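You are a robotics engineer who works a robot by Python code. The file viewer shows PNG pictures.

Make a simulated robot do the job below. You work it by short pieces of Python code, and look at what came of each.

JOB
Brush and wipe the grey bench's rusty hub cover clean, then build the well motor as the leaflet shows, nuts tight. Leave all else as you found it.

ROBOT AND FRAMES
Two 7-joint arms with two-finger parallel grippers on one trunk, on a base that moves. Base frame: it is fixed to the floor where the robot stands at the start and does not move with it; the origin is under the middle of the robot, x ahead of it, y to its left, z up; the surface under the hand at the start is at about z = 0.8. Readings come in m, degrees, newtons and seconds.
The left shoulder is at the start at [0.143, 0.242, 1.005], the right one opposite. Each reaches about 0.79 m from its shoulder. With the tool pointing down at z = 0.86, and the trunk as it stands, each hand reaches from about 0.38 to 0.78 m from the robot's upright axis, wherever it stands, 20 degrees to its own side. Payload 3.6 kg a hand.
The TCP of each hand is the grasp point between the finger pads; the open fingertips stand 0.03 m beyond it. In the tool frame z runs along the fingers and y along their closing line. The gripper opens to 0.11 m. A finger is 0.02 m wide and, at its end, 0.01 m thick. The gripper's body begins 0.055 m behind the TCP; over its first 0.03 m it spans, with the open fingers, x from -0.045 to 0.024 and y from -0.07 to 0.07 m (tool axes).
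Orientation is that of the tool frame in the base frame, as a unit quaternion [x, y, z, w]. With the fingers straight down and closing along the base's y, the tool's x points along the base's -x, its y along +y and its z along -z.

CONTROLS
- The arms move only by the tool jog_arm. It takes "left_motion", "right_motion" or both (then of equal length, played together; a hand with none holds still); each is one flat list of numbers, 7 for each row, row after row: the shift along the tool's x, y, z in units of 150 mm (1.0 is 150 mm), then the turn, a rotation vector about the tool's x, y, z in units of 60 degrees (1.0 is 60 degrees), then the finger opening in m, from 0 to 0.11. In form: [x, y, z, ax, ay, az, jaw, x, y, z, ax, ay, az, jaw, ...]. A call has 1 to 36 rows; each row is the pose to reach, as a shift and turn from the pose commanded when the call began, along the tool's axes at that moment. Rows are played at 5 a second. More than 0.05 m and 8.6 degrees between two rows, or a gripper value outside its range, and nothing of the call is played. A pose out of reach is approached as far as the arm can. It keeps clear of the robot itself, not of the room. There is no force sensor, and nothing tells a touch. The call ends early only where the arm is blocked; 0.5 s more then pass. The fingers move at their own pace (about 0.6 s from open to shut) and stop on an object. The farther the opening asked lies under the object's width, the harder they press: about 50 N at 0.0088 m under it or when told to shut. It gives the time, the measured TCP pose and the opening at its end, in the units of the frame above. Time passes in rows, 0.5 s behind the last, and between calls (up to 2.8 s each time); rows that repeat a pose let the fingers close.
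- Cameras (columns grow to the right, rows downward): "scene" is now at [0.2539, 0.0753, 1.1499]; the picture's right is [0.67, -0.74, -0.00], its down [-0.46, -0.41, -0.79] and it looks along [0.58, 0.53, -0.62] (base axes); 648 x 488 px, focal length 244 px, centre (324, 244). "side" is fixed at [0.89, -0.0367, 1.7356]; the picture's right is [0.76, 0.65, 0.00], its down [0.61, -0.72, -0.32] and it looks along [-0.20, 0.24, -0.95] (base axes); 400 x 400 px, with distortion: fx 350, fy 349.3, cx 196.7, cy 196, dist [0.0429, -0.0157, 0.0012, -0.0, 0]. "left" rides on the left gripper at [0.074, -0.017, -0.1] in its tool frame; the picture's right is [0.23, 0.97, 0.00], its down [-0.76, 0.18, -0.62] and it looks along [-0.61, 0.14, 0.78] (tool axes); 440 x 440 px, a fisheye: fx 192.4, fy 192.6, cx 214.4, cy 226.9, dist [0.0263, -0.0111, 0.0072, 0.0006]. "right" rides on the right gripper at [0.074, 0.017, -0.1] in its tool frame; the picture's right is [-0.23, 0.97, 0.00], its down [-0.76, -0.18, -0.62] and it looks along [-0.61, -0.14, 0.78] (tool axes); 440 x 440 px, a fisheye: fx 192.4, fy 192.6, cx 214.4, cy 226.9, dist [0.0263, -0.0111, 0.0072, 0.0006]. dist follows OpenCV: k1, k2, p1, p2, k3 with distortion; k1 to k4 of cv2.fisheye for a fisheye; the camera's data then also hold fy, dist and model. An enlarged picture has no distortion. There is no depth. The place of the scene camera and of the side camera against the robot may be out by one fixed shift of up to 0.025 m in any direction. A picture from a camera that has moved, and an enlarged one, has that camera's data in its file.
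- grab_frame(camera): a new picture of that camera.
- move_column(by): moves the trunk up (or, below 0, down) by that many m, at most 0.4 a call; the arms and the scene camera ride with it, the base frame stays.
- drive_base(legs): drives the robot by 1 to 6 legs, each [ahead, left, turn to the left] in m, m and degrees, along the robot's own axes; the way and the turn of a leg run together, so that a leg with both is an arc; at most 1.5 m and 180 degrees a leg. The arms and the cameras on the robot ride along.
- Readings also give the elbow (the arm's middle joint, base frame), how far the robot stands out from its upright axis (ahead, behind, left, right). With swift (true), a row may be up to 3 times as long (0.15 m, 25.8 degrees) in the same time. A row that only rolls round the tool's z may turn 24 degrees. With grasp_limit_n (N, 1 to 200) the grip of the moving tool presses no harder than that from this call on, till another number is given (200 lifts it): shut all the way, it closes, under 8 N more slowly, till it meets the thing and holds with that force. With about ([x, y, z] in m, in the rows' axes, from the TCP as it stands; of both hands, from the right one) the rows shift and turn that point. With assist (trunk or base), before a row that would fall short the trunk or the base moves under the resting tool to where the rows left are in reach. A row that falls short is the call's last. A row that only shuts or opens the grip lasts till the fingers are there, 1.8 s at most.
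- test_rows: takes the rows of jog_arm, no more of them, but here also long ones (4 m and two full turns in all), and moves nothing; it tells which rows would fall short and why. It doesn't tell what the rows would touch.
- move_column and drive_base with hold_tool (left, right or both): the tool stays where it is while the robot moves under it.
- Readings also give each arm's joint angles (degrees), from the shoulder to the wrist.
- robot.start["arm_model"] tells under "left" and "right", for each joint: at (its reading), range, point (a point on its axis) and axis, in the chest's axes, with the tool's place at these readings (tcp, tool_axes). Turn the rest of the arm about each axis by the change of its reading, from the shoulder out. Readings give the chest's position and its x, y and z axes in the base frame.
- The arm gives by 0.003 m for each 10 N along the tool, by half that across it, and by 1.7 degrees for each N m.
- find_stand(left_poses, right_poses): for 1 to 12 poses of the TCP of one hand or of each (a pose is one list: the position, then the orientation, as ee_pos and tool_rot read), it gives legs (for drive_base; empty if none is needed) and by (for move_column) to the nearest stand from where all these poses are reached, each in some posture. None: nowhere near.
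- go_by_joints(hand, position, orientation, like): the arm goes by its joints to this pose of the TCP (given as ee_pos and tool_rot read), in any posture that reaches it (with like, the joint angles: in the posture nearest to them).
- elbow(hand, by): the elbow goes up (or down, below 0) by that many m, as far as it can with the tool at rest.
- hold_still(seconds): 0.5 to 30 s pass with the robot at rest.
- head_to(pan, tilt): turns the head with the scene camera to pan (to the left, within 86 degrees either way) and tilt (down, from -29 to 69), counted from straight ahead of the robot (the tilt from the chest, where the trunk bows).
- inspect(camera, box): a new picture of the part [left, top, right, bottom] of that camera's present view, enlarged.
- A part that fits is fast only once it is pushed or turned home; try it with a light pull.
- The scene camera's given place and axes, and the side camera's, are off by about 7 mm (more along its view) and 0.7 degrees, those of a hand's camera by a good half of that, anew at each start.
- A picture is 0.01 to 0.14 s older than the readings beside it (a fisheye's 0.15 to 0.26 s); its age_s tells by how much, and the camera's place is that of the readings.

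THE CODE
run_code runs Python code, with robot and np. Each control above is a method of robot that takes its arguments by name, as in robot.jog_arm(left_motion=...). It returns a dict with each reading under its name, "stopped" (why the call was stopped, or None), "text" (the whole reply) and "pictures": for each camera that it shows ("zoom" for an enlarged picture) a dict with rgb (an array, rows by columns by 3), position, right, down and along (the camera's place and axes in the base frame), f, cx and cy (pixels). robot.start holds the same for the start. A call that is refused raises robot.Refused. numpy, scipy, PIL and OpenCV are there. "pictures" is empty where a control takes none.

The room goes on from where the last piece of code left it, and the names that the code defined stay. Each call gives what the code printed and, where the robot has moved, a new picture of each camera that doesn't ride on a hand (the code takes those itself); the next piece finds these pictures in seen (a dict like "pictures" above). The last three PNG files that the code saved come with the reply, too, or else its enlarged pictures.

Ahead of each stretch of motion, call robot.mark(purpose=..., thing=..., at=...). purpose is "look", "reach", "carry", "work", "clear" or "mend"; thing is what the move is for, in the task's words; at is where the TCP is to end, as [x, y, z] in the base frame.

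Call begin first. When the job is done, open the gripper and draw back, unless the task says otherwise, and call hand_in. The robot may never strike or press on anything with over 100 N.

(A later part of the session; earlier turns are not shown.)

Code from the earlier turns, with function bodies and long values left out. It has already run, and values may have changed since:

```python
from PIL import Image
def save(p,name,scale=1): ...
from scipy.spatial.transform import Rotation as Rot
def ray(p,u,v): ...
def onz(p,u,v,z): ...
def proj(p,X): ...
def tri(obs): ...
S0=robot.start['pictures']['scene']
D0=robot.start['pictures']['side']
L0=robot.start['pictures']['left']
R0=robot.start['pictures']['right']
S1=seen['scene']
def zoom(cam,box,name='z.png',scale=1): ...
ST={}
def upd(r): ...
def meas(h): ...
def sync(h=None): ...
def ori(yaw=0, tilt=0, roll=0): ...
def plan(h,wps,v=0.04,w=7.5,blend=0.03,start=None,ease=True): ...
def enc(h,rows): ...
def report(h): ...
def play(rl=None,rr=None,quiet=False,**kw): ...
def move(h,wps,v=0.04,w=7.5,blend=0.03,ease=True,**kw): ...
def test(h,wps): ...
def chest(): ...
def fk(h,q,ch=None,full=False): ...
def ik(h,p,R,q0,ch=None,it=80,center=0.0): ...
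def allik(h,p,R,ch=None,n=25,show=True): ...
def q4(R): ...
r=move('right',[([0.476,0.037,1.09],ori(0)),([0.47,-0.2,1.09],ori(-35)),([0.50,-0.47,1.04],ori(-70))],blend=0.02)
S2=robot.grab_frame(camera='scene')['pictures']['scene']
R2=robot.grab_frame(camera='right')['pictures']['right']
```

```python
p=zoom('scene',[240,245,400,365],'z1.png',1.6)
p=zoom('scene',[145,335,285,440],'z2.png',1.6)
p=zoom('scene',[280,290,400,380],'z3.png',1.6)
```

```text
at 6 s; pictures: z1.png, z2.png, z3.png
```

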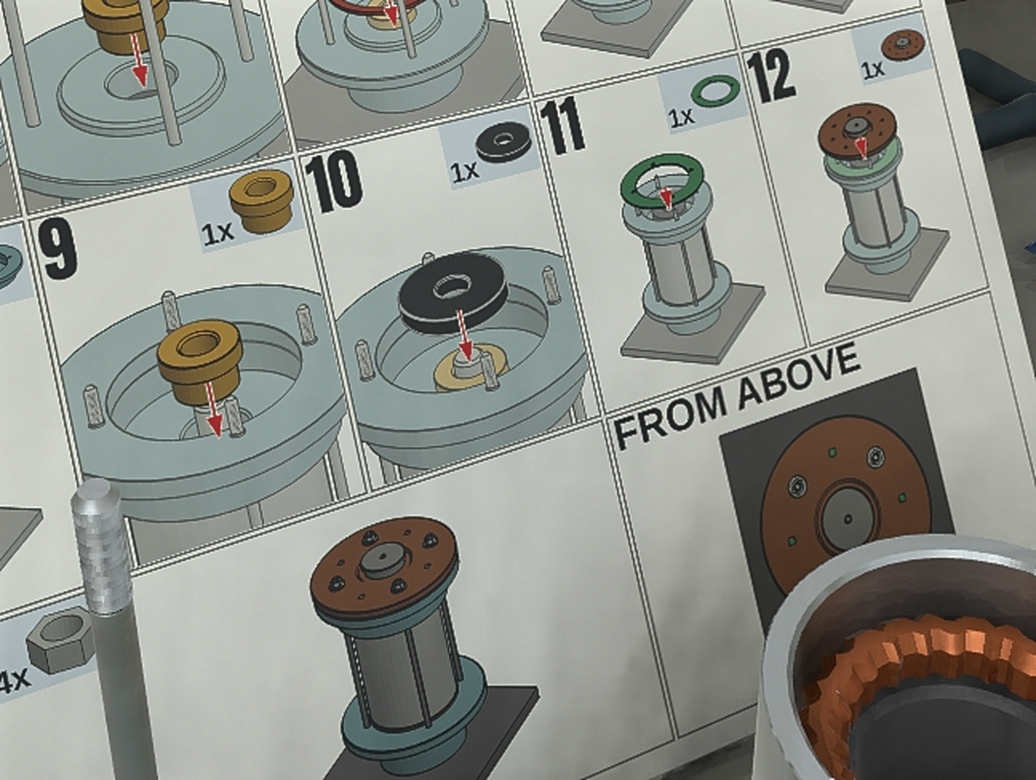

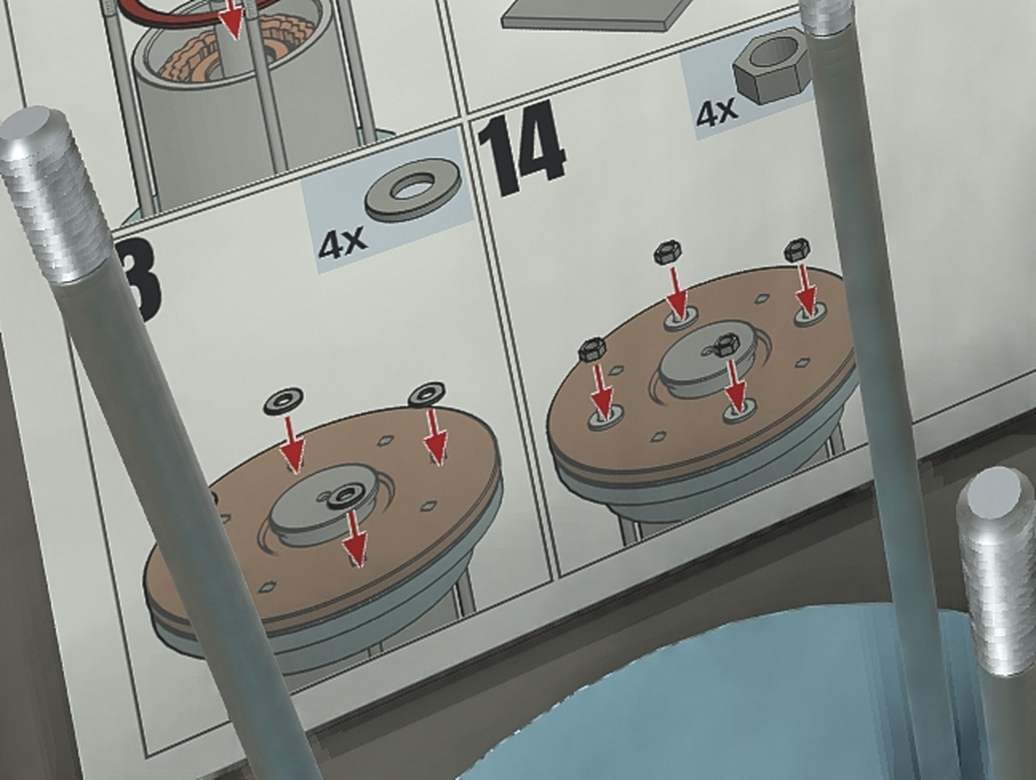

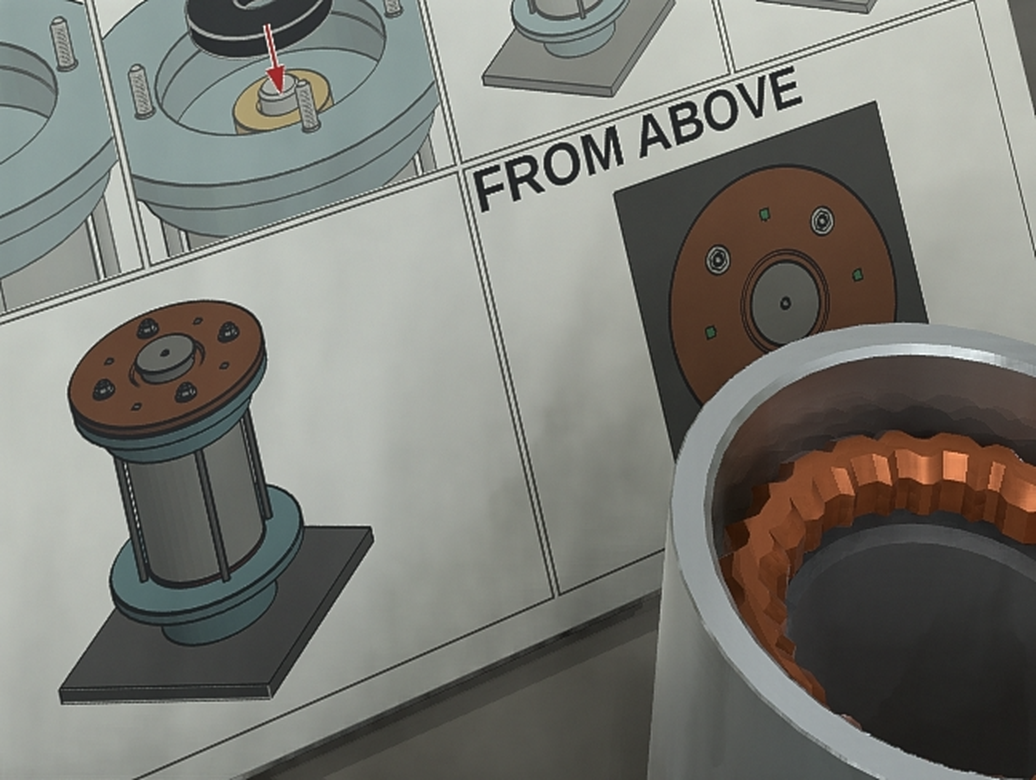

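```python
import time
t=time.time()
def sheet(ps,name,cols=2,size=None):
    ims=[Image.fromarray(np.asarray(p['rgb'] if isinstance(p,dict) else p).astype('uint8')) for p in ps]
    if size: ims=[im.resize((size,int(size*im.height/im.width)),Image.LANCZOS) for im in ims]
    w=max(i.width for i in ims); h=max(i.height for i in ims); rows=(len(ims)+cols-1)//cols
    S=Image.new('RGB',(w*cols,h*rows))
    for k,im in enumerate(ims): S.paste(im,((k%cols)*w,(k//cols)*h))
    S.save(name)
def zc(cam,u,v,s,name=None,scale=1):
    W,H={'scene':(648,488),'side':(400,400),'left':(440,440),'right':(440,440)}[cam]
    sw=s; sh=s*H/W
    l=int(round(np.clip(u-sw/2,0,W-sw))); t=int(round(np.clip(v-sh/2,0,H-sh)))
    return zoom(cam,[l,t,l+int(round(sw)),t+int(round(sh))],name,scale)
ZD={}
for n,(u,v,s) in dict(cover=(233,115,66),rings=(195,78,70),green=(152,113,66),rotor=(183,152,66),base=(55,178,100),nuts=(232,203,96),seal=(105,372,66),brush=(154,300,100),bush=(95,120,66)).items():
    ZD[n]=zc('side',u,v,s)
print(time.time()-t)
sheet([ZD[k] for k in ('cover','rings','green','rotor')],'z1.png',2,600)
sheet([ZD[k] for k in ('base','nuts','seal','brush')],'z2.png',2,600)
ZR={}
for n,(u,v,s) in dict(bell=(174,138,110),cloth=(287,172,110),wrench=(355,155,100)).items():
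    ZR[n]=zc('right',u,v,s)
sheet(list(ZR.values())+[ZD['bush']],'z3.png',2,600)
```

```text
2.6020407676696777
at 6 s; pictures: z1.png, z2.png, z3.png
```

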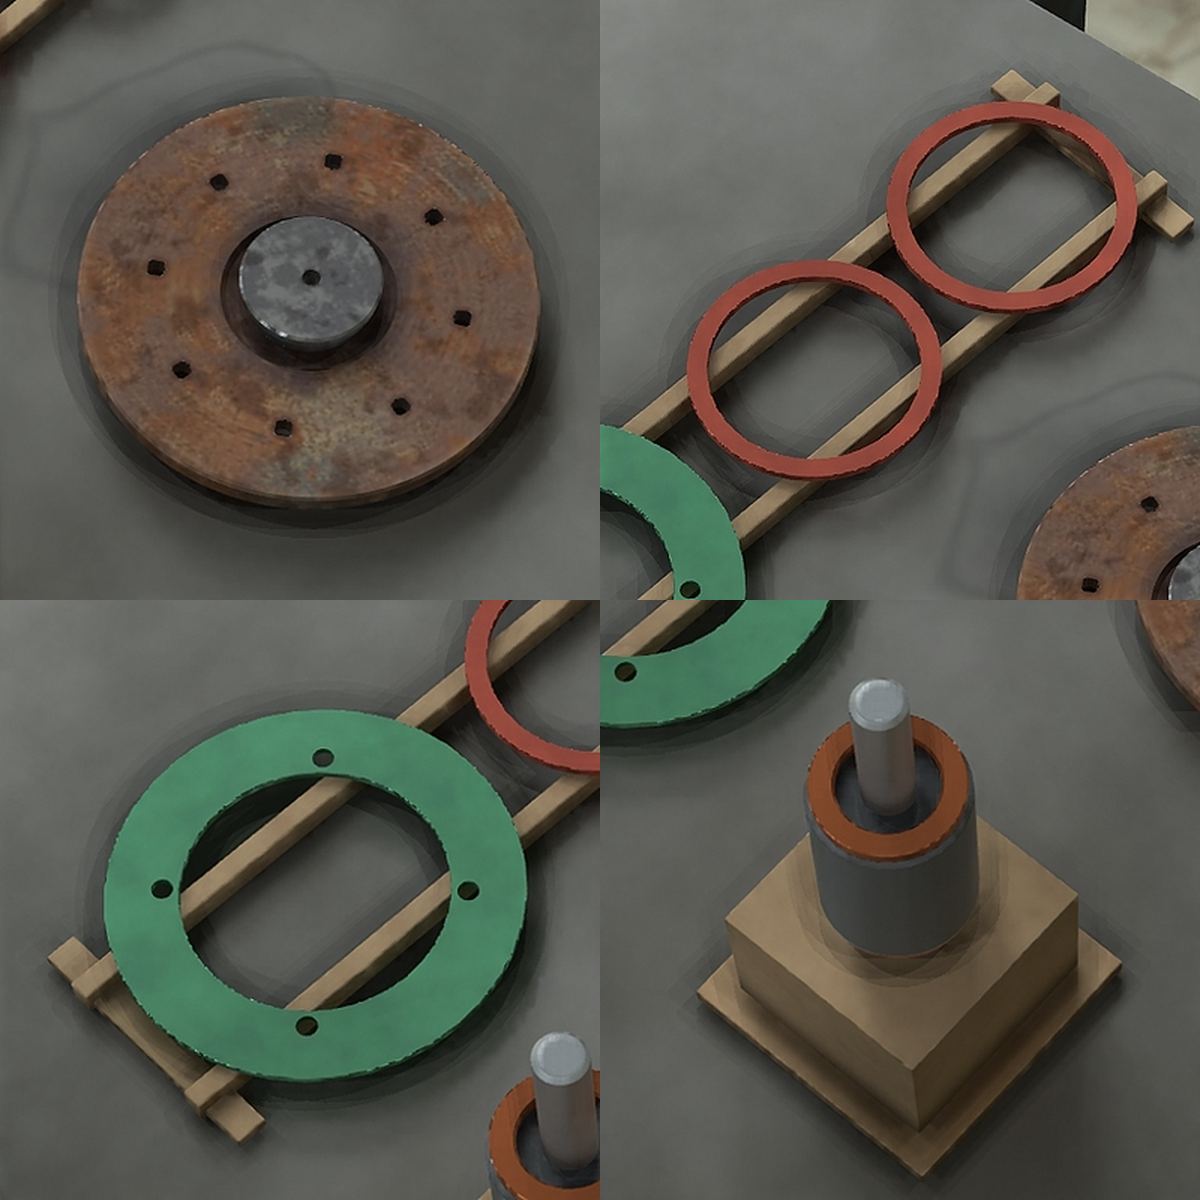

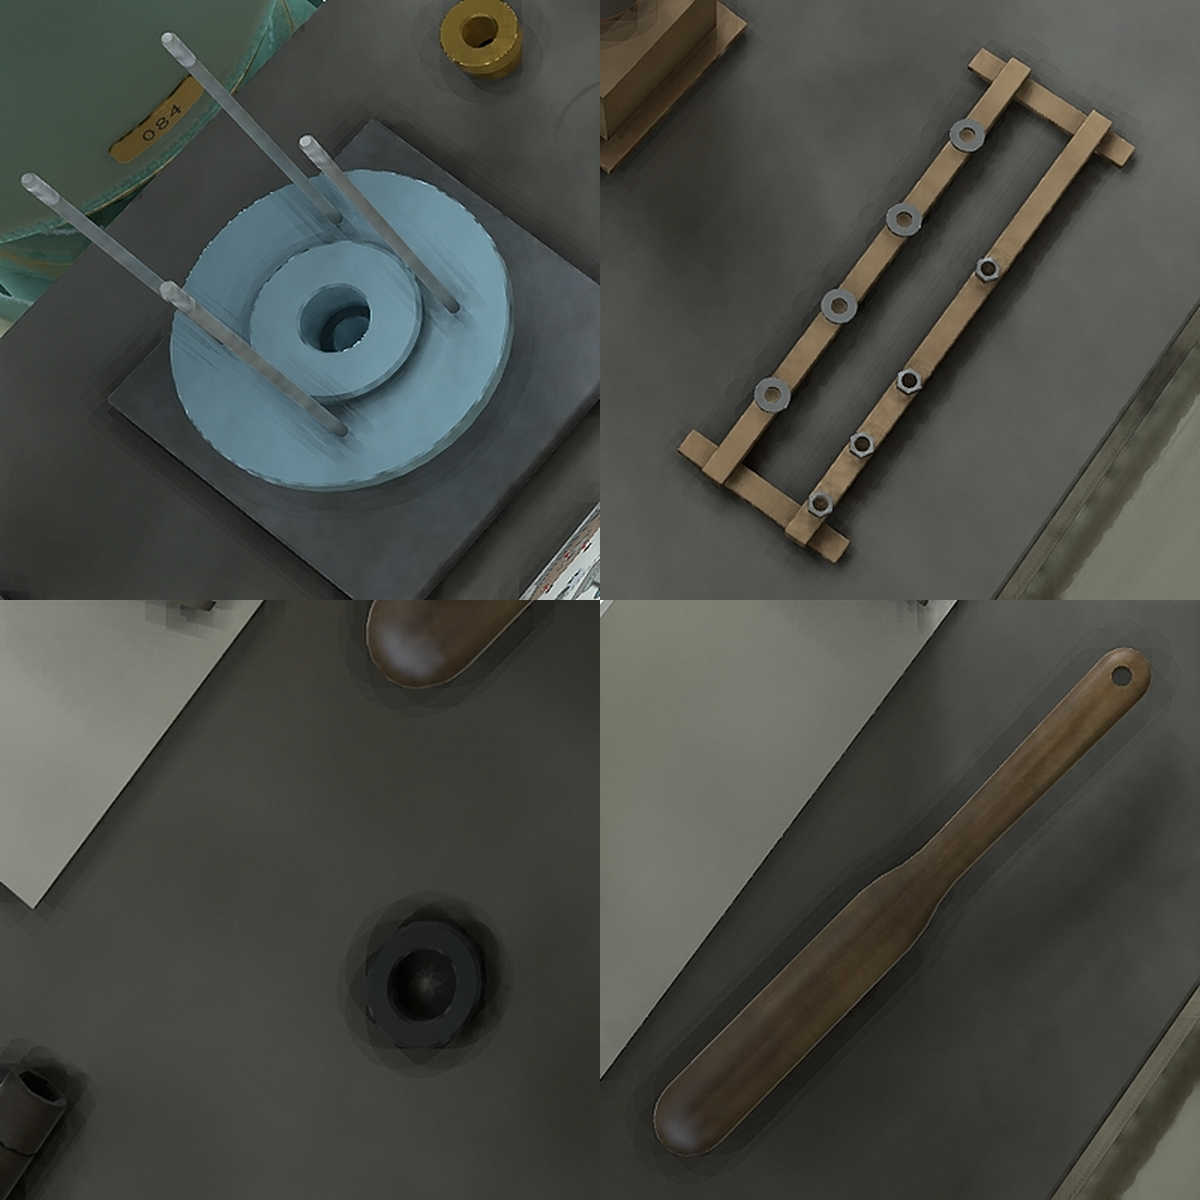

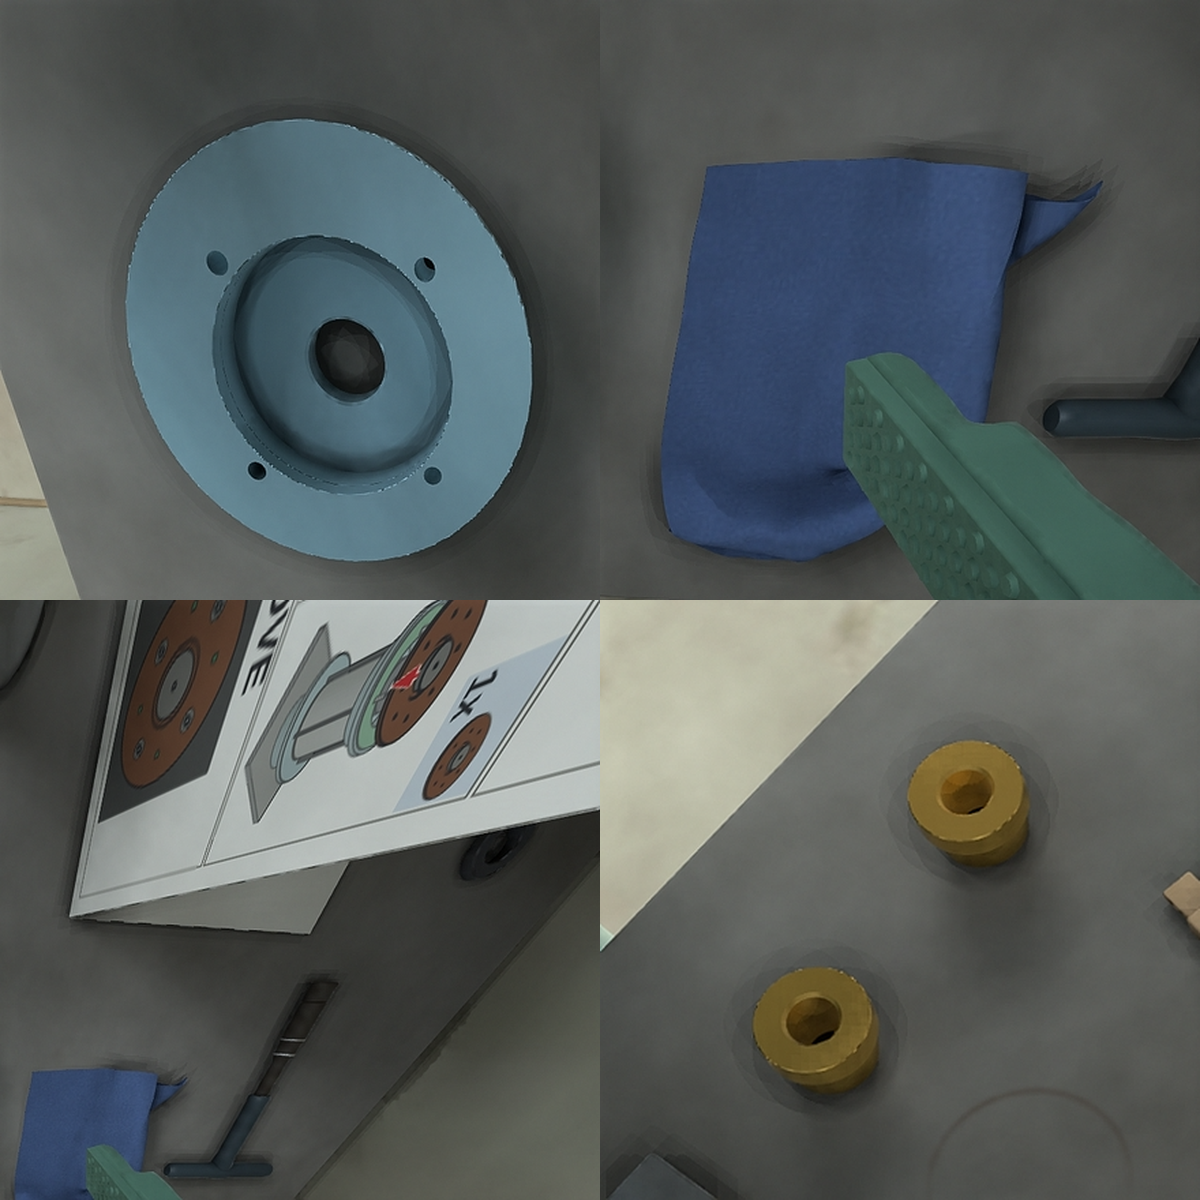

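```python
from PIL import ImageDraw
PICS=[]
def reg(p,cam,tag=None):
    p['cam']=cam; p['stand']=STAND[0] if tag is None else tag; p['id']=len(PICS); PICS.append(p)
    if cam in('left','right'): p['tcp']=meas(cam); p['w']=ST[cam+'_gripper_width']
    p['base']=list(ST['robot x, y, heading'])
    return p
STAND=[1]
_zoom=zoom
def zoom(cam,box,name=None,scale=1):
    return reg(_zoom(cam,box,name,scale),cam)
for p in ZD.values(): reg(p,'side')
for p in ZR.values(): reg(p,'right')
reg(S0,'scene',0);reg(R0,'right',0);reg(L0,'left',0);reg(S2,'scene');reg(R2,'right');reg(D0,'side')
R0['tcp']=(np.array(robot.start['right_ee_pos']),Rot.from_quat(robot.start['right_tool_rot']))
def grid(p,scale=1.0,step=50,marks=None,crop=None):
    im=Image.fromarray(np.asarray(p['rgb']).astype('uint8')); x0=y0=0
    if crop: x0,y0=crop[:2]; im=im.crop(crop)
    im=im.resize((int(im.width*scale),int(im.height*scale)),Image.BICUBIC); d=ImageDraw.Draw(im)
    if step:
        for x in range(0,700,step):
            X=(x-x0+0.5)*scale; d.line([X,0,X,6],fill=(255,255,0)); d.text((X+2,6),str(x),fill=(255,255,0))
            Y=(x-y0+0.5)*scale; d.line([0,Y,6,Y],fill=(255,255,0)); d.text((8,Y-5),str(x),fill=(255,255,0))
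    if marks is not None:
        for m in marks:
            col=m[1] if isinstance(m,tuple) else (255,0,255); pts=m[0] if isinstance(m,tuple) else m
            for u,v in np.atleast_2d(pts):
                X=(u-x0+0.5)*scale;Y=(v-y0+0.5)*scale; d.ellipse([X-1.2,Y-1.2,X+1.2,Y+1.2],fill=col)
    return np.array(im)
ZL={}
for n,(u,v,s) in dict(green=(152,152,90),cover=(210,243,76),bush=(80,90,80),rings=(250,180,116)).items():
    ZL[n]=zc('left',u,v,s)
sheet(list(ZL.values()),'z1.png',2,600)
ZS={}
for n,(u,v,s) in dict(bell=(535,360,130),studs=(205,400,220),nuts=(65,345,140),leafR=(385,265,230)).items():
    ZS[n]=zc('scene',u,v,s)
sheet(list(ZS.values()),'z2.png',2)
ZD['leafL']=zc('side',150,205,70); ZD['leafR']=zc('side',45,340,90); ZD['stator']=zc('side',30,252,66); ZD['trunk']=zc('side',50,90,160)
sheet([ZD[k] for k in ('leafL','leafR','stator','trunk')],'z3.png',2,600)
```

```text
at 6 s; pictures: z1.png, z2.png, z3.png
```

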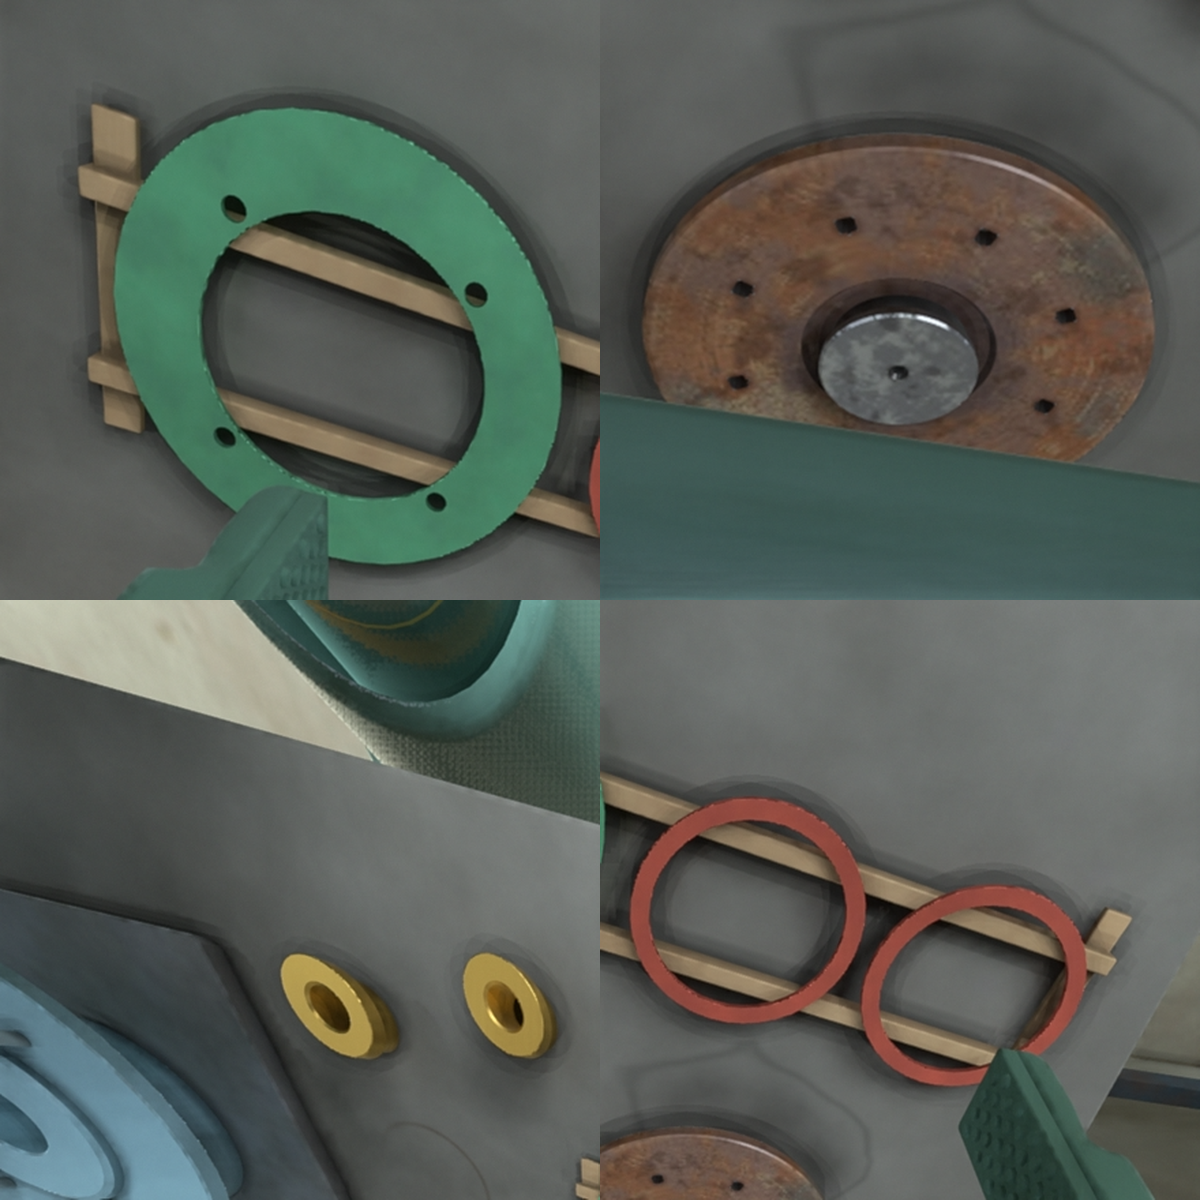

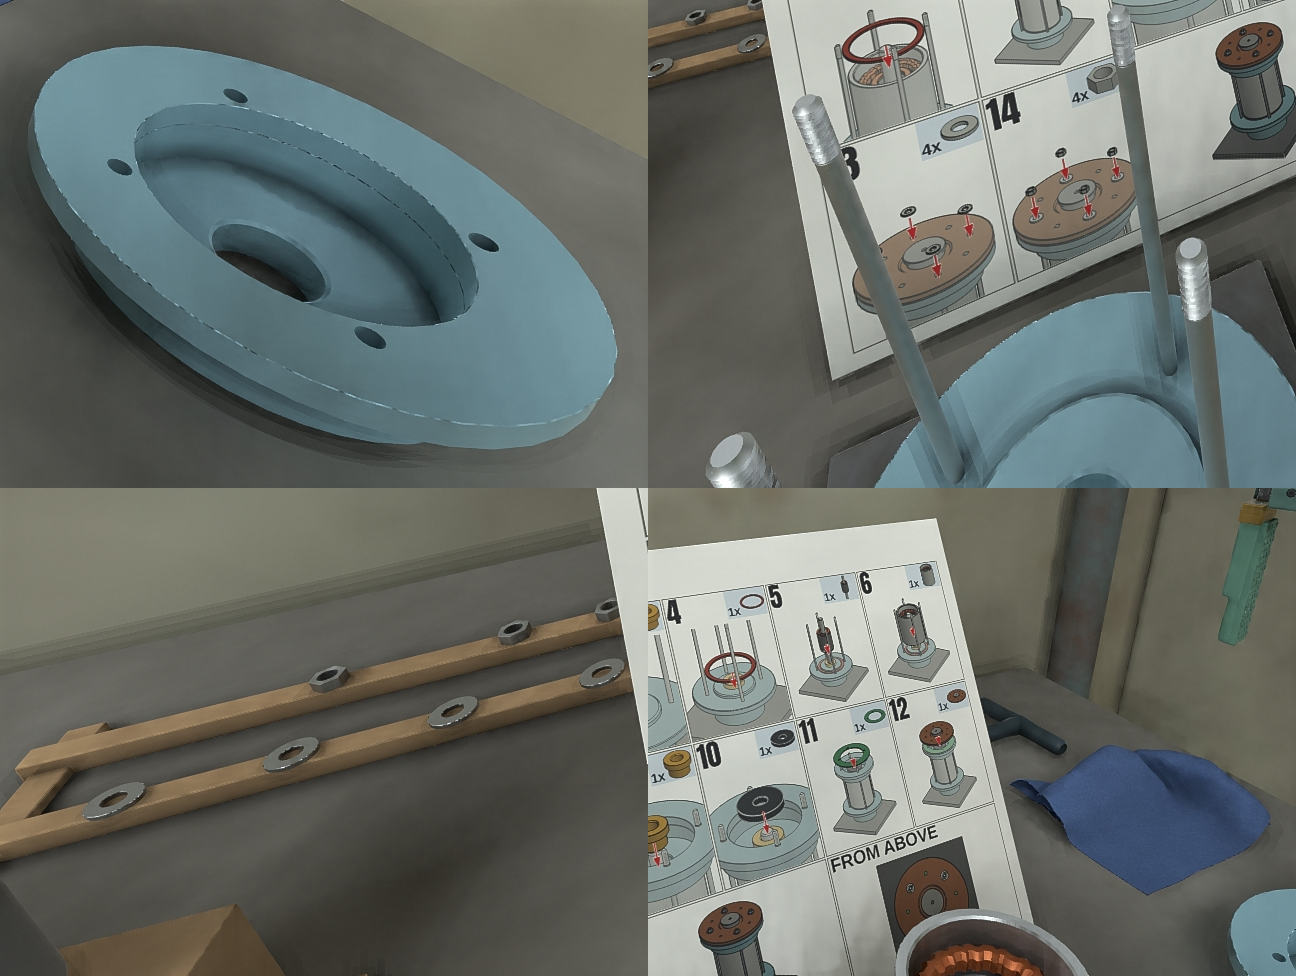

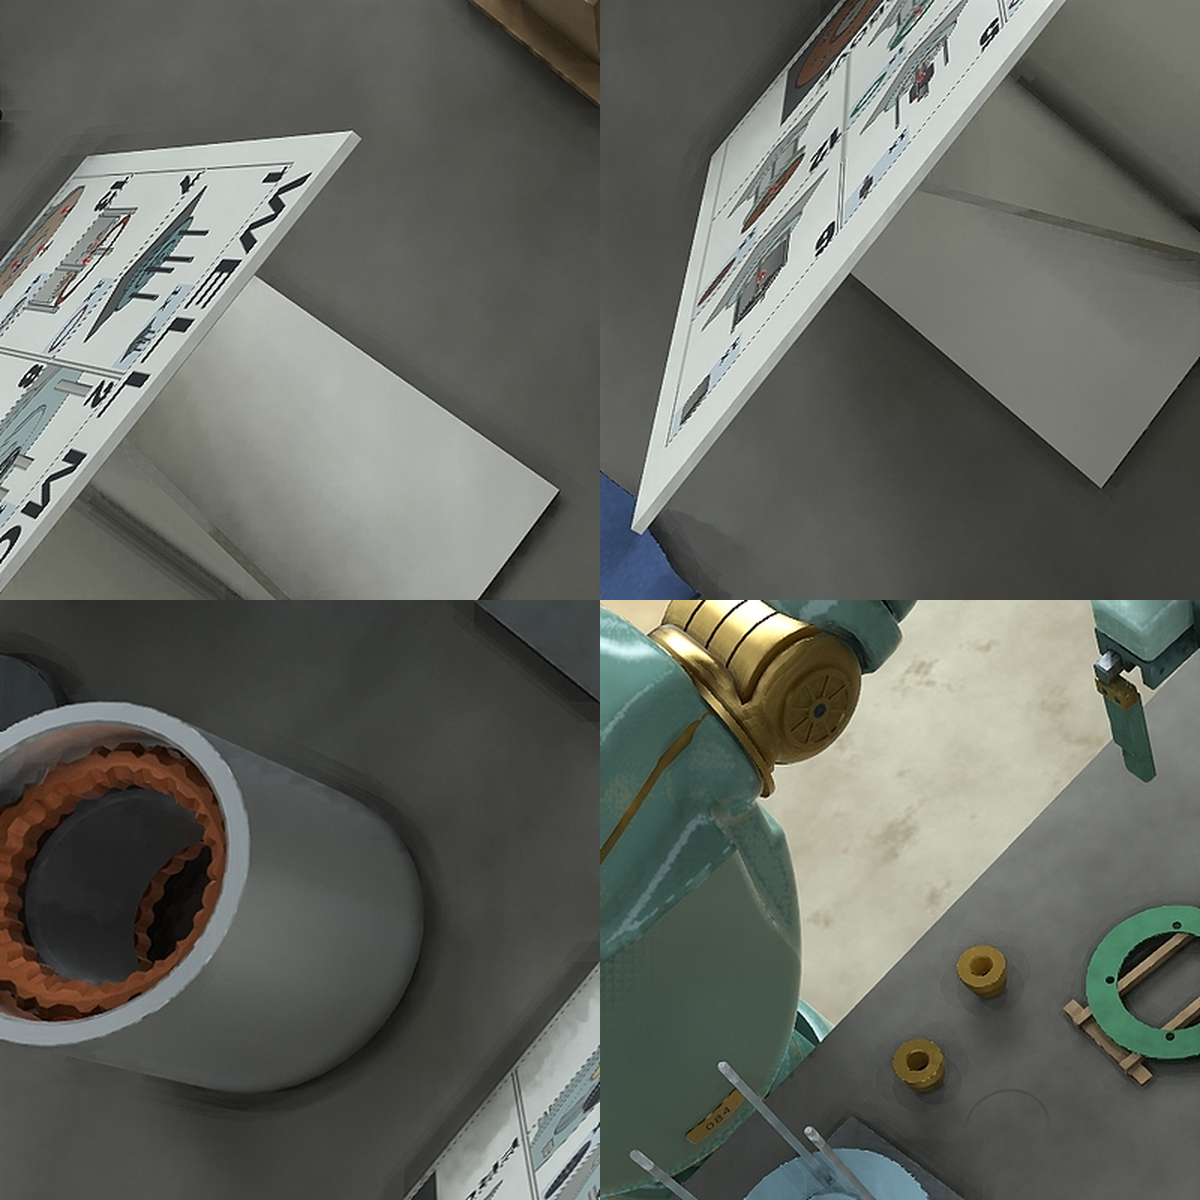

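```python
from scipy.optimize import least_squares
CAL={c:np.zeros(6) for c in ('scene','side','left','right')}; CAL['shift']=np.zeros(3)
OBS=[]  # (pic, name, u, v, sigma px)
def add(p,pts,tile=None,off=(0,0),sig=1.0):
    s=1 if tile is None else p['rgb'].shape[1]/tile
    for n,(u,v) in pts.items(): OBS.append((p,n,(u-off[0]+0.5)*s-0.5,(v-off[1]+0.5)*s-0.5,sig))
def axes(p): return np.array([p['right'],p['down'],p['along']],float).T
def cor(p,cal=None,dp=None):
    cal=cal or CAL; c=cal[p['cam']]; A=axes(p); U,_,Vt=np.linalg.svd(A); A=U@Vt
    pos=np.array(p['position'],float)+A@c[:3]; A2=A@Rot.from_rotvec(c[3:]).as_matrix()
    if p['cam'] in('scene','side'): pos=pos+cal['shift']
    if dp is None: dp=DP.get((p['cam'],p['stand']))
    if dp is not None:
        Rm=Rot.from_rotvec(dp[3:]).as_matrix(); A2=Rm@A2; pos=pos+dp[:3]
    q=dict(p); q['position']=pos; q['right'],q['down'],q['along']=A2.T; return q
DP={}
def camdir(p,u,v):
    q=dict(p); q['position']=np.zeros(3); q['right'],q['down'],q['along']=np.eye(3); return ray(q,u,v)[1]
PT={}
def BA(extra=None,verbose=True):
    names=sorted({o[1] for o in OBS}); names=[n for n in names if len({(o[0]['cam'],o[0]['stand']) for o in OBS if o[1]==n})>1]
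    obs=[o for o in OBS if o[1] in names]
    for n in names:
        if n not in PT: PT[n]=tri([(cor(o[0]),o[2],o[3]) for o in obs if o[1]==n])[0]
    keys=sorted({(o[0]['cam'],o[0]['stand']) for o in obs if o[0]['cam']!='side'})
    dirs=np.array([camdir(o[0],o[2],o[3]) for o in obs]); sg=np.array([o[4]/o[0]['f']*(d[2] if not o[0].get('model') else 1) for o,d in zip(obs,dirs)])
    sg=np.hypot(sg,0.0004)
    cams=['scene','side','left','right']; ni=np.array([names.index(o[1]) for o in obs])
    groups={}
    for i,o in enumerate(obs): groups.setdefault((o[0]['cam'],o[0]['stand'] if o[0]['cam']!='side' else 0),[o[0],[]])[1].append(i)
    def unpack(x):
        cal={c:x[6*i:6*i+6] for i,c in enumerate(cams)}; cal['shift']=x[24:27]
        dp={k:x[27+6*i:33+6*i] for i,k in enumerate(keys)}
        return cal,dp,x[27+6*len(keys):].reshape(-1,3)
    def res(x,ret=False):
        cal,dp,P=unpack(x); r=np.zeros((len(obs),3))
        for k,(p,idx) in groups.items():
            q=cor(p,cal,dp.get(k,np.zeros(6))); d=(P[ni[idx]]-q['position'])@axes(q); d/=np.linalg.norm(d,axis=1)[:,None]
            r[idx]=(d-dirs[idx])/sg[idx,None]
        if ret: return r
        pr=[]
        for c in cams:
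            s=(0.005,0.008) if c in('scene','side') else (0.0028,0.005)
            pr+=list(cal[c][:3]/s[0])+list(cal[c][3:]/s[1])
        pr+=list(cal['shift']/0.012)
        for k in keys: pr+=list(dp[k][:3]/0.0005)+list(dp[k][3:]/0.0015)
        if extra: pr+=list(extra(cal,dict(zip(names,P))))
        rr=r.ravel(); rr=np.sign(rr)*np.sqrt(2*9*(np.sqrt(1+rr**2/9)-1))
        return np.r_[rr,pr]
    x0=np.concatenate([CAL[c] for c in cams]+[CAL['shift']]+[DP.get(k,np.zeros(6)) for k in keys]+[PT[n] for n in names])
    s=least_squares(res,x0,x_scale=0.001,max_nfev=30)
    cal,dp,P=unpack(s.x); CAL.update(cal); DP.update(dp); PT.update(dict(zip(names,P)))
    r=np.linalg.norm(res(s.x,True),axis=1); sd=np.sqrt(np.diag(np.linalg.inv(s.jac.T@s.jac)))
    if verbose:
        print('rms',np.sqrt((r**2).mean()),'n',len(obs))
        for i,c in enumerate(cams): print(c,np.round(cal[c][:3]*1000,1),np.round(np.degrees(cal[c][3:]),2),'sd',np.round(sd[6*i:6*i+3]*1000,1),np.round(np.degrees(sd[6*i+3:6*i+6]),2))
        print('shift',np.round(cal['shift']*1000,1))
        for i in np.argsort(-r)[:5]: print('  worst',obs[i][1],obs[i][0]['cam'],obs[i][0]['stand'],round(r[i],1))
    return s
add(ZD['cover'],dict(c0=(333,161),c1=(433,217),c2=(462,318),c3=(400,406),c4=(283,428),c5=(181,369),c6=(156,268),c7=(219,182),ck=(311,277)),600)
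add(ZL['cover'],dict(c7=(846,225),c0=(986,237),c1=(1066,315),c2=(1044,406),c6=(743,289),c5=(738,382),ck=(897,372)),600,(600,0))
add(ZD['green'],dict(g0=(323,757),g1=(468,890),g2=(306,1025),g3=(161,889)),600,(0,600))
add(ZL['green'],dict(g3=(234,208),g0=(476,294),g1=(436,502),g2=(225,436)),600)
add(ZD['bush'],dict(b1=(966,790),b2=(813,1020)),600,(600,600))
add(ZL['bush'],dict(b2=(328,1006),b1=(504,1004)),600,(0,600),2)
add(ZD['base'],dict(sNL=(167,38),sFL=(306,142),sNR=(27,179),sFR=(166,288)),600)
add(ZS['studs'],dict(sFL=(806,102),sFR=(1118,11),sNR=(1190,248),sNL=(729,447),lBL=(833,379)),None,(648,0),1.5)
add(ZD['nuts'],dict(w0=(966,135),w1=(903,218),w2=(838,306),w3=(772,395),n0=(988,268),n1=(908,381),n2=(861,443),n3=(820,503)),600,(600,0))
add(ZS['nuts'],dict(w0=(114,800),w1=(292,752),w2=(453,711),w3=(602,672),n0=(329,674),n1=(513,628),n2=(608,605)),None,(0,488),1.5)
add(ZR['bell'],dict(e0=(217,262),e1=(425,269),e2=(433,476),e3=(257,470)),600)
add(ZS['bell'],dict(e1=(120,167),e2=(235,96),e3=(484,242),e0=(370,338)))
add(ZD['leafL'],dict(lTL=(352,131),lBL=(87,156)),600); add(ZD['leafR'],dict(lTR=(632,527),lBR=(712,155),lF=(1102,488)),600,(600,0))
add(ZS['leafR'],dict(lTR=(936,519),k0=(1147,894),k1=(1010,783)),None,(648,488))
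add(ZR['wrench'],dict(lBR=(70,916),lF=(310,934)),600,(0,600)); add(ZR['cloth'],dict(k0=(707,167),k1=(1102,181)),600,(600,0))
add(S2,dict(lTL=(115.5,216.5)),sig=0.7)
add(S0,dict(lTL=(529,133),sFL=(577,279),sNL=(578,372),b1=(258,376),b2=(324,417),ck=(304,213.5)),sig=1)
add(R0,dict(lBL=(513,376),b2=(546,46),g3=(762,172),g2=(755,260)),880,sig=1); OBS.pop(-2)
BA()
for n in sorted(PT): print(n,PT[n])
```

```text
rms 9.530764948268544 n 79
scene [ 0.6  6.4 -5. ] [ 0.49  0.26 -0.11] sd [1.3 3.2 2.1] [0.23 0.18 0.15]
side [ 0.4 -2.9  0.5] [-0.16 -0.18  0.46] sd [3.5 3.2 3.7] [0.17 0.22 0.17]
left [ 2.8  0.2 -7.6] [0.29 0.12 0.3 ] sd [2.3 2.2 2.1] [0.24 0.24 0.23]
right [-1.9 -0.3  6.9] [-0.11 -0.14 -0.09] sd [1.8 2.  2.1] [0.26 0.24 0.22]
shift [11.7 -7.3 -9.3]
  worst c7 side 1 51.1
  worst c0 side 1 50.3
  worst c5 side 1 30.8
  worst c2 side 1 26.6
  worst c6 side 1 11.9
b1 [0.3105 0.2173 0.8165]
b2 [0.3329 0.1255 0.818 ]
c0 [0.5766 0.4722 0.8145]
c1 [0.629  0.5133 0.7837]
c2 [0.6688 0.511  0.7848]
c5 [0.6292 0.409  0.8323]
c6 [0.5855 0.4072 0.8417]
c7 [0.5607 0.4299 0.8383]
ck [0.6246 0.4549 0.8233]
e0 [ 0.3907 -0.4416  0.8383]
e1 [ 0.4623 -0.4351  0.8379]
e2 [ 0.4693 -0.5071  0.8373]
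e3 [ 0.3976 -0.5131  0.8384]
g0 [0.3996 0.3502 0.8043]
g1 [0.4717 0.3425 0.8062]
g2 [0.4638 0.2703 0.806 ]
g3 [0.3919 0.2774 0.8046]
k0 [ 0.5629 -0.4483  0.7975]
k1 [ 0.71   -0.4329  0.8107]
lBL [0.5313 0.0781 0.7996]
lBR [ 0.5629 -0.3404  0.7998]
lF [ 0.7554 -0.3263  0.7982]
lTL [0.6794 0.0888 1.0618]
lTR [ 0.7107 -0.3291  1.0609]
n0 [0.8101 0.2695 0.8077]
n1 [0.8146 0.2069 0.8078]
n2 [0.8162 0.172  0.8081]
sFL [0.4473 0.0148 1.0265]
sFR [ 0.451  -0.0573  1.0263]
sNL [0.3758 0.0109 1.0262]
sNR [ 0.3796 -0.0612  1.0261]
w0 [0.7636 0.315  0.8045]
w1 [0.7666 0.2648 0.8053]
w2 [0.7696 0.2149 0.8046]
w3 [0.7729 0.1648 0.8045]
at 6 s; pictures: none, as the robot has not moved
```

```python
OBS[:]=[o for o in OBS if not (o[0] is ZL['cover'])]
add(ZL['cover'],dict(c6=(846,225),c7=(986,237),c0=(1066,315),c1=(1044,406),c5=(743,289),c4=(738,382),ck=(897,372)),600,(600,0))
PT.clear()
def extra(cal,P):
    r=[]
    for grp in (['g0','g1','g2','g3'],['c0','c1','c4','c5','c6','c7'],['e0','e1','e2','e3'],['sFL','sFR','sNL','sNR'],['w0','w1','w2','w3'],['n0','n1','n2'],['b1','b2'],['lBL','lBR'],['lTL','lTR']):
        z=np.array([P[g][2] for g in grp if g in P]); r+=list((z-z.mean())/0.0003)
    return r
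BA(extra)
for n in sorted(PT): print(n,PT[n])
```

```text
rms 0.417394128561364 n 79
scene [ 0.8  6.4 -5.1] [ 0.5   0.29 -0.08] sd [1.3 3.2 2.1] [0.2  0.17 0.14]
side [ 2.6 -0.1 -1.3] [-0.03 -0.3   0.56] sd [3.3 3.1 3.7] [0.16 0.2  0.16]
left [ 0.7 -1.6 -5.2] [-0.01  0.18  0.06] sd [2.3 2.1 2.1] [0.23 0.23 0.21]
right [-1.3  1.7  4.9] [-0.13 -0.08 -0.08] sd [1.7 2.  2. ] [0.26 0.23 0.22]
shift [12.5 -6.4 -6. ]
  worst sFL scene 0 1.5
  worst b2 right 0 1.3
  worst sNL scene 0 1.0
  worst lTL scene 1 0.8
  worst lBL right 0 0.7
b1 [0.3118 0.2182 0.8214]
b2 [0.3336 0.1265 0.8214]
c0 [0.6004 0.4993 0.8151]
c1 [0.6391 0.5035 0.8151]
c4 [0.6495 0.4103 0.8151]
c5 [0.6108 0.4061 0.8152]
c6 [0.5807 0.4303 0.8151]
c7 [0.5763 0.469  0.8151]
ck [0.6249 0.4545 0.8246]
e0 [ 0.3915 -0.4422  0.8407]
e1 [ 0.4631 -0.4355  0.8406]
e2 [ 0.4701 -0.5071  0.8406]
e3 [ 0.3984 -0.514   0.8407]
g0 [0.4005 0.3498 0.8097]
g1 [0.4719 0.3425 0.8097]
g2 [0.4643 0.2711 0.8097]
g3 [0.3932 0.2782 0.8097]
k0 [ 0.5639 -0.4487  0.8003]
k1 [ 0.7109 -0.4331  0.8137]
lBL [0.5321 0.0787 0.803 ]
lBR [ 0.5634 -0.3407  0.803 ]
lF [ 0.7564 -0.3266  0.8011]
lTL [0.6812 0.0895 1.0646]
lTR [ 0.7125 -0.3294  1.0644]
n0 [0.8117 0.2702 0.8109]
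n1 [0.8162 0.2075 0.8109]
n2 [0.8178 0.1726 0.8109]
sFL [0.4482 0.0154 1.0297]
sFR [ 0.4517 -0.0567  1.0297]
sNL [0.3764 0.0116 1.0297]
sNR [ 0.3801 -0.0606  1.0297]
w0 [0.7651 0.3157 0.8077]
w1 [0.7683 0.2657 0.8078]
w2 [0.7711 0.2155 0.8077]
w3 [0.7743 0.1653 0.8077]
at 6 s; pictures: none, as the robot has not moved
```

```python
from scipy.ndimage import map_coordinates, gaussian_filter
def circ(c,r,n=90,normal=None,a0=0,a1=360):
    a=np.radians(np.linspace(a0,a1,n,endpoint=False)); P=np.stack([r*np.cos(a),r*np.sin(a),0*a],1)
    if normal is not None:
        normal=np.array(normal)/np.linalg.norm(normal); ax=np.cross([0,0,1],normal); s=np.linalg.norm(ax)
        if s>1e-9: P=Rot.from_rotvec(ax/s*np.arctan2(s,normal[2])).apply(P)
    return P+np.array(c)
def edges(q,P,win=5,thr=3,sm=0.8,closed=True):
    uv=proj(q,P); t=(np.roll(uv,-1,0)-np.roll(uv,1,0)) if closed else np.gradient(uv,axis=0); t/=np.linalg.norm(t,axis=1)[:,None]; nrm=np.stack([t[:,1],-t[:,0]],1)
    im=gaussian_filter(np.asarray(q['rgb'],float),(sm,sm,0)); H,W=im.shape[:2]; s=np.arange(-win-1,win+1.01,0.25); out=[]
    for i,(c,n) in enumerate(zip(uv,nrm)):
        if not(win+2<c[0]<W-win-3 and win+2<c[1]<H-win-3): continue
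        prof=0
        for k in (-1,0,1):
            xy=c+s[:,None]*n+k*t[i]; prof=prof+np.stack([map_coordinates(im[:,:,ch],[xy[:,1],xy[:,0]],order=1) for ch in range(3)],1)/3
        g=np.linalg.norm(prof[8:]-prof[:-8],axis=1)/2; ss=s[4:-4]; k=np.argmax(g*np.exp(-0.5*(ss/(win*1.0))**2))
        if g[k]>thr and 0<k<len(g)-1:
            lo=max(0,k-4);hi=min(len(g),k+5); w=np.maximum(g[lo:hi]-0.6*g[k],0); out.append(np.r_[c+n*(w@ss[lo:hi])/w.sum(),i])
    return np.array(out).reshape(-1,3)
def circres(q,uv,c,r,normal=None):
    P=proj(q,circ(c,r,240,normal)); d=uv[:,None,:]-P[None]; k=np.argmin((d**2).sum(2),1)
    t=np.roll(P,-1,0)-np.roll(P,1,0); t/=np.linalg.norm(t,axis=1)[:,None]; e=uv-P[k]
    return e[:,0]*t[k,1]-e[:,1]*t[k,0]
def fitc(ps,c,r,free='xyr',wins=(8,4,2),pts=None,arcs=None,thr=3,verbose=True,label=''):
    qs=[p if p.get('raw') else cor(p) for p in ps]; x=np.r_[c,r,0.,0.]; idx=['xyzrab'.index(k) for k in free]
    def un(y): z=x.copy(); z[idx]=y; return z
    def solve(E):
        f=lambda y:np.concatenate([circres(q,e[:,:2],un(y)[:3],un(y)[3],[un(y)[4],un(y)[5],1]) for q,e in zip(qs,E) if len(e)])
        s=least_squares(f,x[idx],x_scale=0.001,loss='cauchy',f_scale=0.6); x[idx]=s.x; return s
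    if pts is not None: E=[np.array(e,float).reshape(-1,2) for e in pts]; s=solve(E)
    for w in wins:
        E=[]
        for i,q in enumerate(qs):
            a=arcs[i] if arcs and arcs[i] else None
            if a: E.append(np.vstack([edges(q,circ(x[:3],x[3],max(6,int((b[1]-b[0])/3)),[x[4],x[5],1],*b),w,thr,closed=False) for b in (a if isinstance(a,list) else [a])]))
            else: E.append(edges(q,circ(x[:3],x[3],120,[x[4],x[5],1]),w,thr))
        s=solve(E)
    if verbose: print(label,'c',x[:3],'dia %.4f'%(2*x[3]),('tilt %s'%np.degrees(x[4:]) if 'a' in free else ''),'n',[len(e) for e in E],'med px %.2f'%np.median(np.abs(s.fun)),'inl %.2f'%np.mean(np.abs(s.fun)<1))
    return x[:3].copy(),x[3],E,x[4:].copy()
def T(p,pts,tile=600,off=(0,0)): 
    s=p['rgb'].shape[1]/tile; return [((u-off[0]+.5)*s-.5,(v-off[1]+.5)*s-.5) for u,v in pts]
MC=np.mean([PT[k] for k in ('sFL','sFR','sNL','sNR')],0); print(MC)
b=ZD['base']
res={}
res['flange']=fitc([b],[MC[0],MC[1],0.86],0.072,'zr',(3,2),[T(b,[(172,350),(350,170),(510,290),(330,480),(230,215),(450,425)])],label='flange')
res['spig']=fitc([b],[MC[0],MC[1],0.865],0.036,'zr',(3,2),[T(b,[(250,325),(340,242),(418,310),(330,394)])],label='spigot')
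res['bore']=fitc([b],[MC[0],MC[1],0.865],0.015,'zr',(3,2),[T(b,[(299,320),(336,283),(370,315),(333,352)])],label='bore')
for n,(u,v) in dict(FL=(455,310),FR=(343,432),NL=(337,218)).items():
    o,d=ray(cor(b),*T(b,[(u,v)])[0]); S=PT['s'+n]; t=(S[:2]-o[:2])@d[:2]/(d[:2]@d[:2]); print('stud foot',n,o+t*d)
for n,(u,v) in dict(a=(372,120),b=(109,400)).items(): print('plate',onz(cor(b),*T(b,[(u,v)])[0],0.81))
cc=np.mean([PT['c0'],PT['c4']],0)
res['cov']=fitc([ZD['cover'],ZL['cover']],cc,0.073,'xyzr',(8,4,2),label='cover')
res['knob']=fitc([ZD['cover'],ZL['cover']],PT['ck'],0.022,'xyzr',(8,4,2),label='knob')
gc=np.mean([PT['g%d'%i] for i in range(4)],0)
res['gO']=fitc([ZD['green'],ZL['green']],gc,0.071,'xyzr',(10,4,2),label='green O')
res['gI']=fitc([ZD['green'],ZL['green']],gc,0.045,'xyzr',(8,4,2),label='green I')
for k,(u,v) in dict(r1=(815,368),r2=(1012,206)).items():
    c=onz(cor(ZD['rings']),*T(ZD['rings'],[(u,v)],600,(600,0))[0],0.81)
    res[k+'O']=fitc([ZD['rings'],ZL['rings']],c,0.044,'xyzr',(5,3,2),label=k+' O'); res[k+'I']=fitc([ZD['rings'],ZL['rings']],c,0.037,'xyzr',(5,3,2),label=k+' I')
for k in('b1','b2'):
    res[k]=fitc([ZD['bush'],ZL['bush']],PT[k],0.019,'xyzr',(5,3,2),label=k); fitc([ZD['bush'],ZL['bush']],PT[k],0.009,'xyzr',(5,3,2),label=k+' I')
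ec=np.mean([PT['e%d'%i] for i in range(4)],0)
res['eO']=fitc([ZR['bell'],ZS['bell']],ec,0.073,'xyzr',(10,4,2),label='bell O');res['eI']=fitc([ZR['bell'],ZS['bell']],ec,0.042,'xyzr',(10,4,2),label='bell I')
def ov(p,keys,scale=1.5,step=0): return grid(p,scale,step,[proj(cor(p),circ(res[k][0],res[k][1],60)) for k in keys])
sheet([ov(b,['flange','spig','bore']),ov(ZD['cover'],['cov','knob']),ov(ZD['rings'],['r1O','r1I','r2O','r2I','gO']),ov(ZR['bell'],['eO','eI'])],'z1.png',2,500)
```

```text
[ 0.4141 -0.0226  1.0297]
flange c [ 0.4141 -0.0226  0.8596] dia 0.1490  n [117] med px 0.43 inl 0.85
spigot c [ 0.4141 -0.0226  0.8638] dia 0.0755  n [114] med px 0.30 inl 0.89
bore c [ 0.4141 -0.0226  0.8653] dia 0.0311  n [118] med px 0.33 inl 0.87
stud foot FL [0.4481 0.0151 0.8578]
stud foot FR [ 0.4517 -0.0562  0.8583]
stud foot NL [0.3765 0.012  0.8604]
plate [0.3211 0.0616 0.81  ]
plate [ 0.3315 -0.1158  0.81  ]
cover c [0.6246 0.4547 0.8146] dia 0.1509  n [120, 82] med px 0.28 inl 0.89
knob c [0.6249 0.4547 0.8236] dia 0.0466  n [120, 120] med px 0.12 inl 0.99
green O c [0.4326 0.3103 0.8095] dia 0.1399  n [120, 114] med px 0.26 inl 0.99
green I c [0.4324 0.3104 0.8092] dia 0.0897  n [120, 120] med px 0.39 inl 0.93
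r1 O c [0.4457 0.4398 0.81  ] dia 0.0919  n [120, 120] med px 0.21 inl 0.98
r1 I c [0.4457 0.4397 0.81  ] dia 0.0770  n [120, 120] med px 0.22 inl 0.95
r2 O c [0.4559 0.5394 0.8098] dia 0.0919  n [120, 112] med px 0.34 inl 0.97
r2 I c [0.4559 0.5395 0.8098] dia 0.0771  n [120, 113] med px 0.31 inl 0.98
b1 c [0.3125 0.2179 0.8221] dia 0.0377  n [120, 120] med px 0.21 inl 1.00
b1 I c [0.3124 0.2179 0.8211] dia 0.0170  n [115, 120] med px 0.18 inl 0.89
b2 c [0.3341 0.1264 0.8224] dia 0.0378  n [120, 120] med px 0.22 inl 0.97
b2 I c [0.3341 0.1264 0.8213] dia 0.0172  n [120, 120] med px 0.27 inl 0.91
bell O c [ 0.4307 -0.4745  0.8407] dia 0.1500  n [120, 119] med px 0.26 inl 0.95
bell I c [ 0.4307 -0.4745  0.8407] dia 0.0895  n [120, 120] med px 0.38 inl 0.94
at 6 s; pictures: z1.png
```

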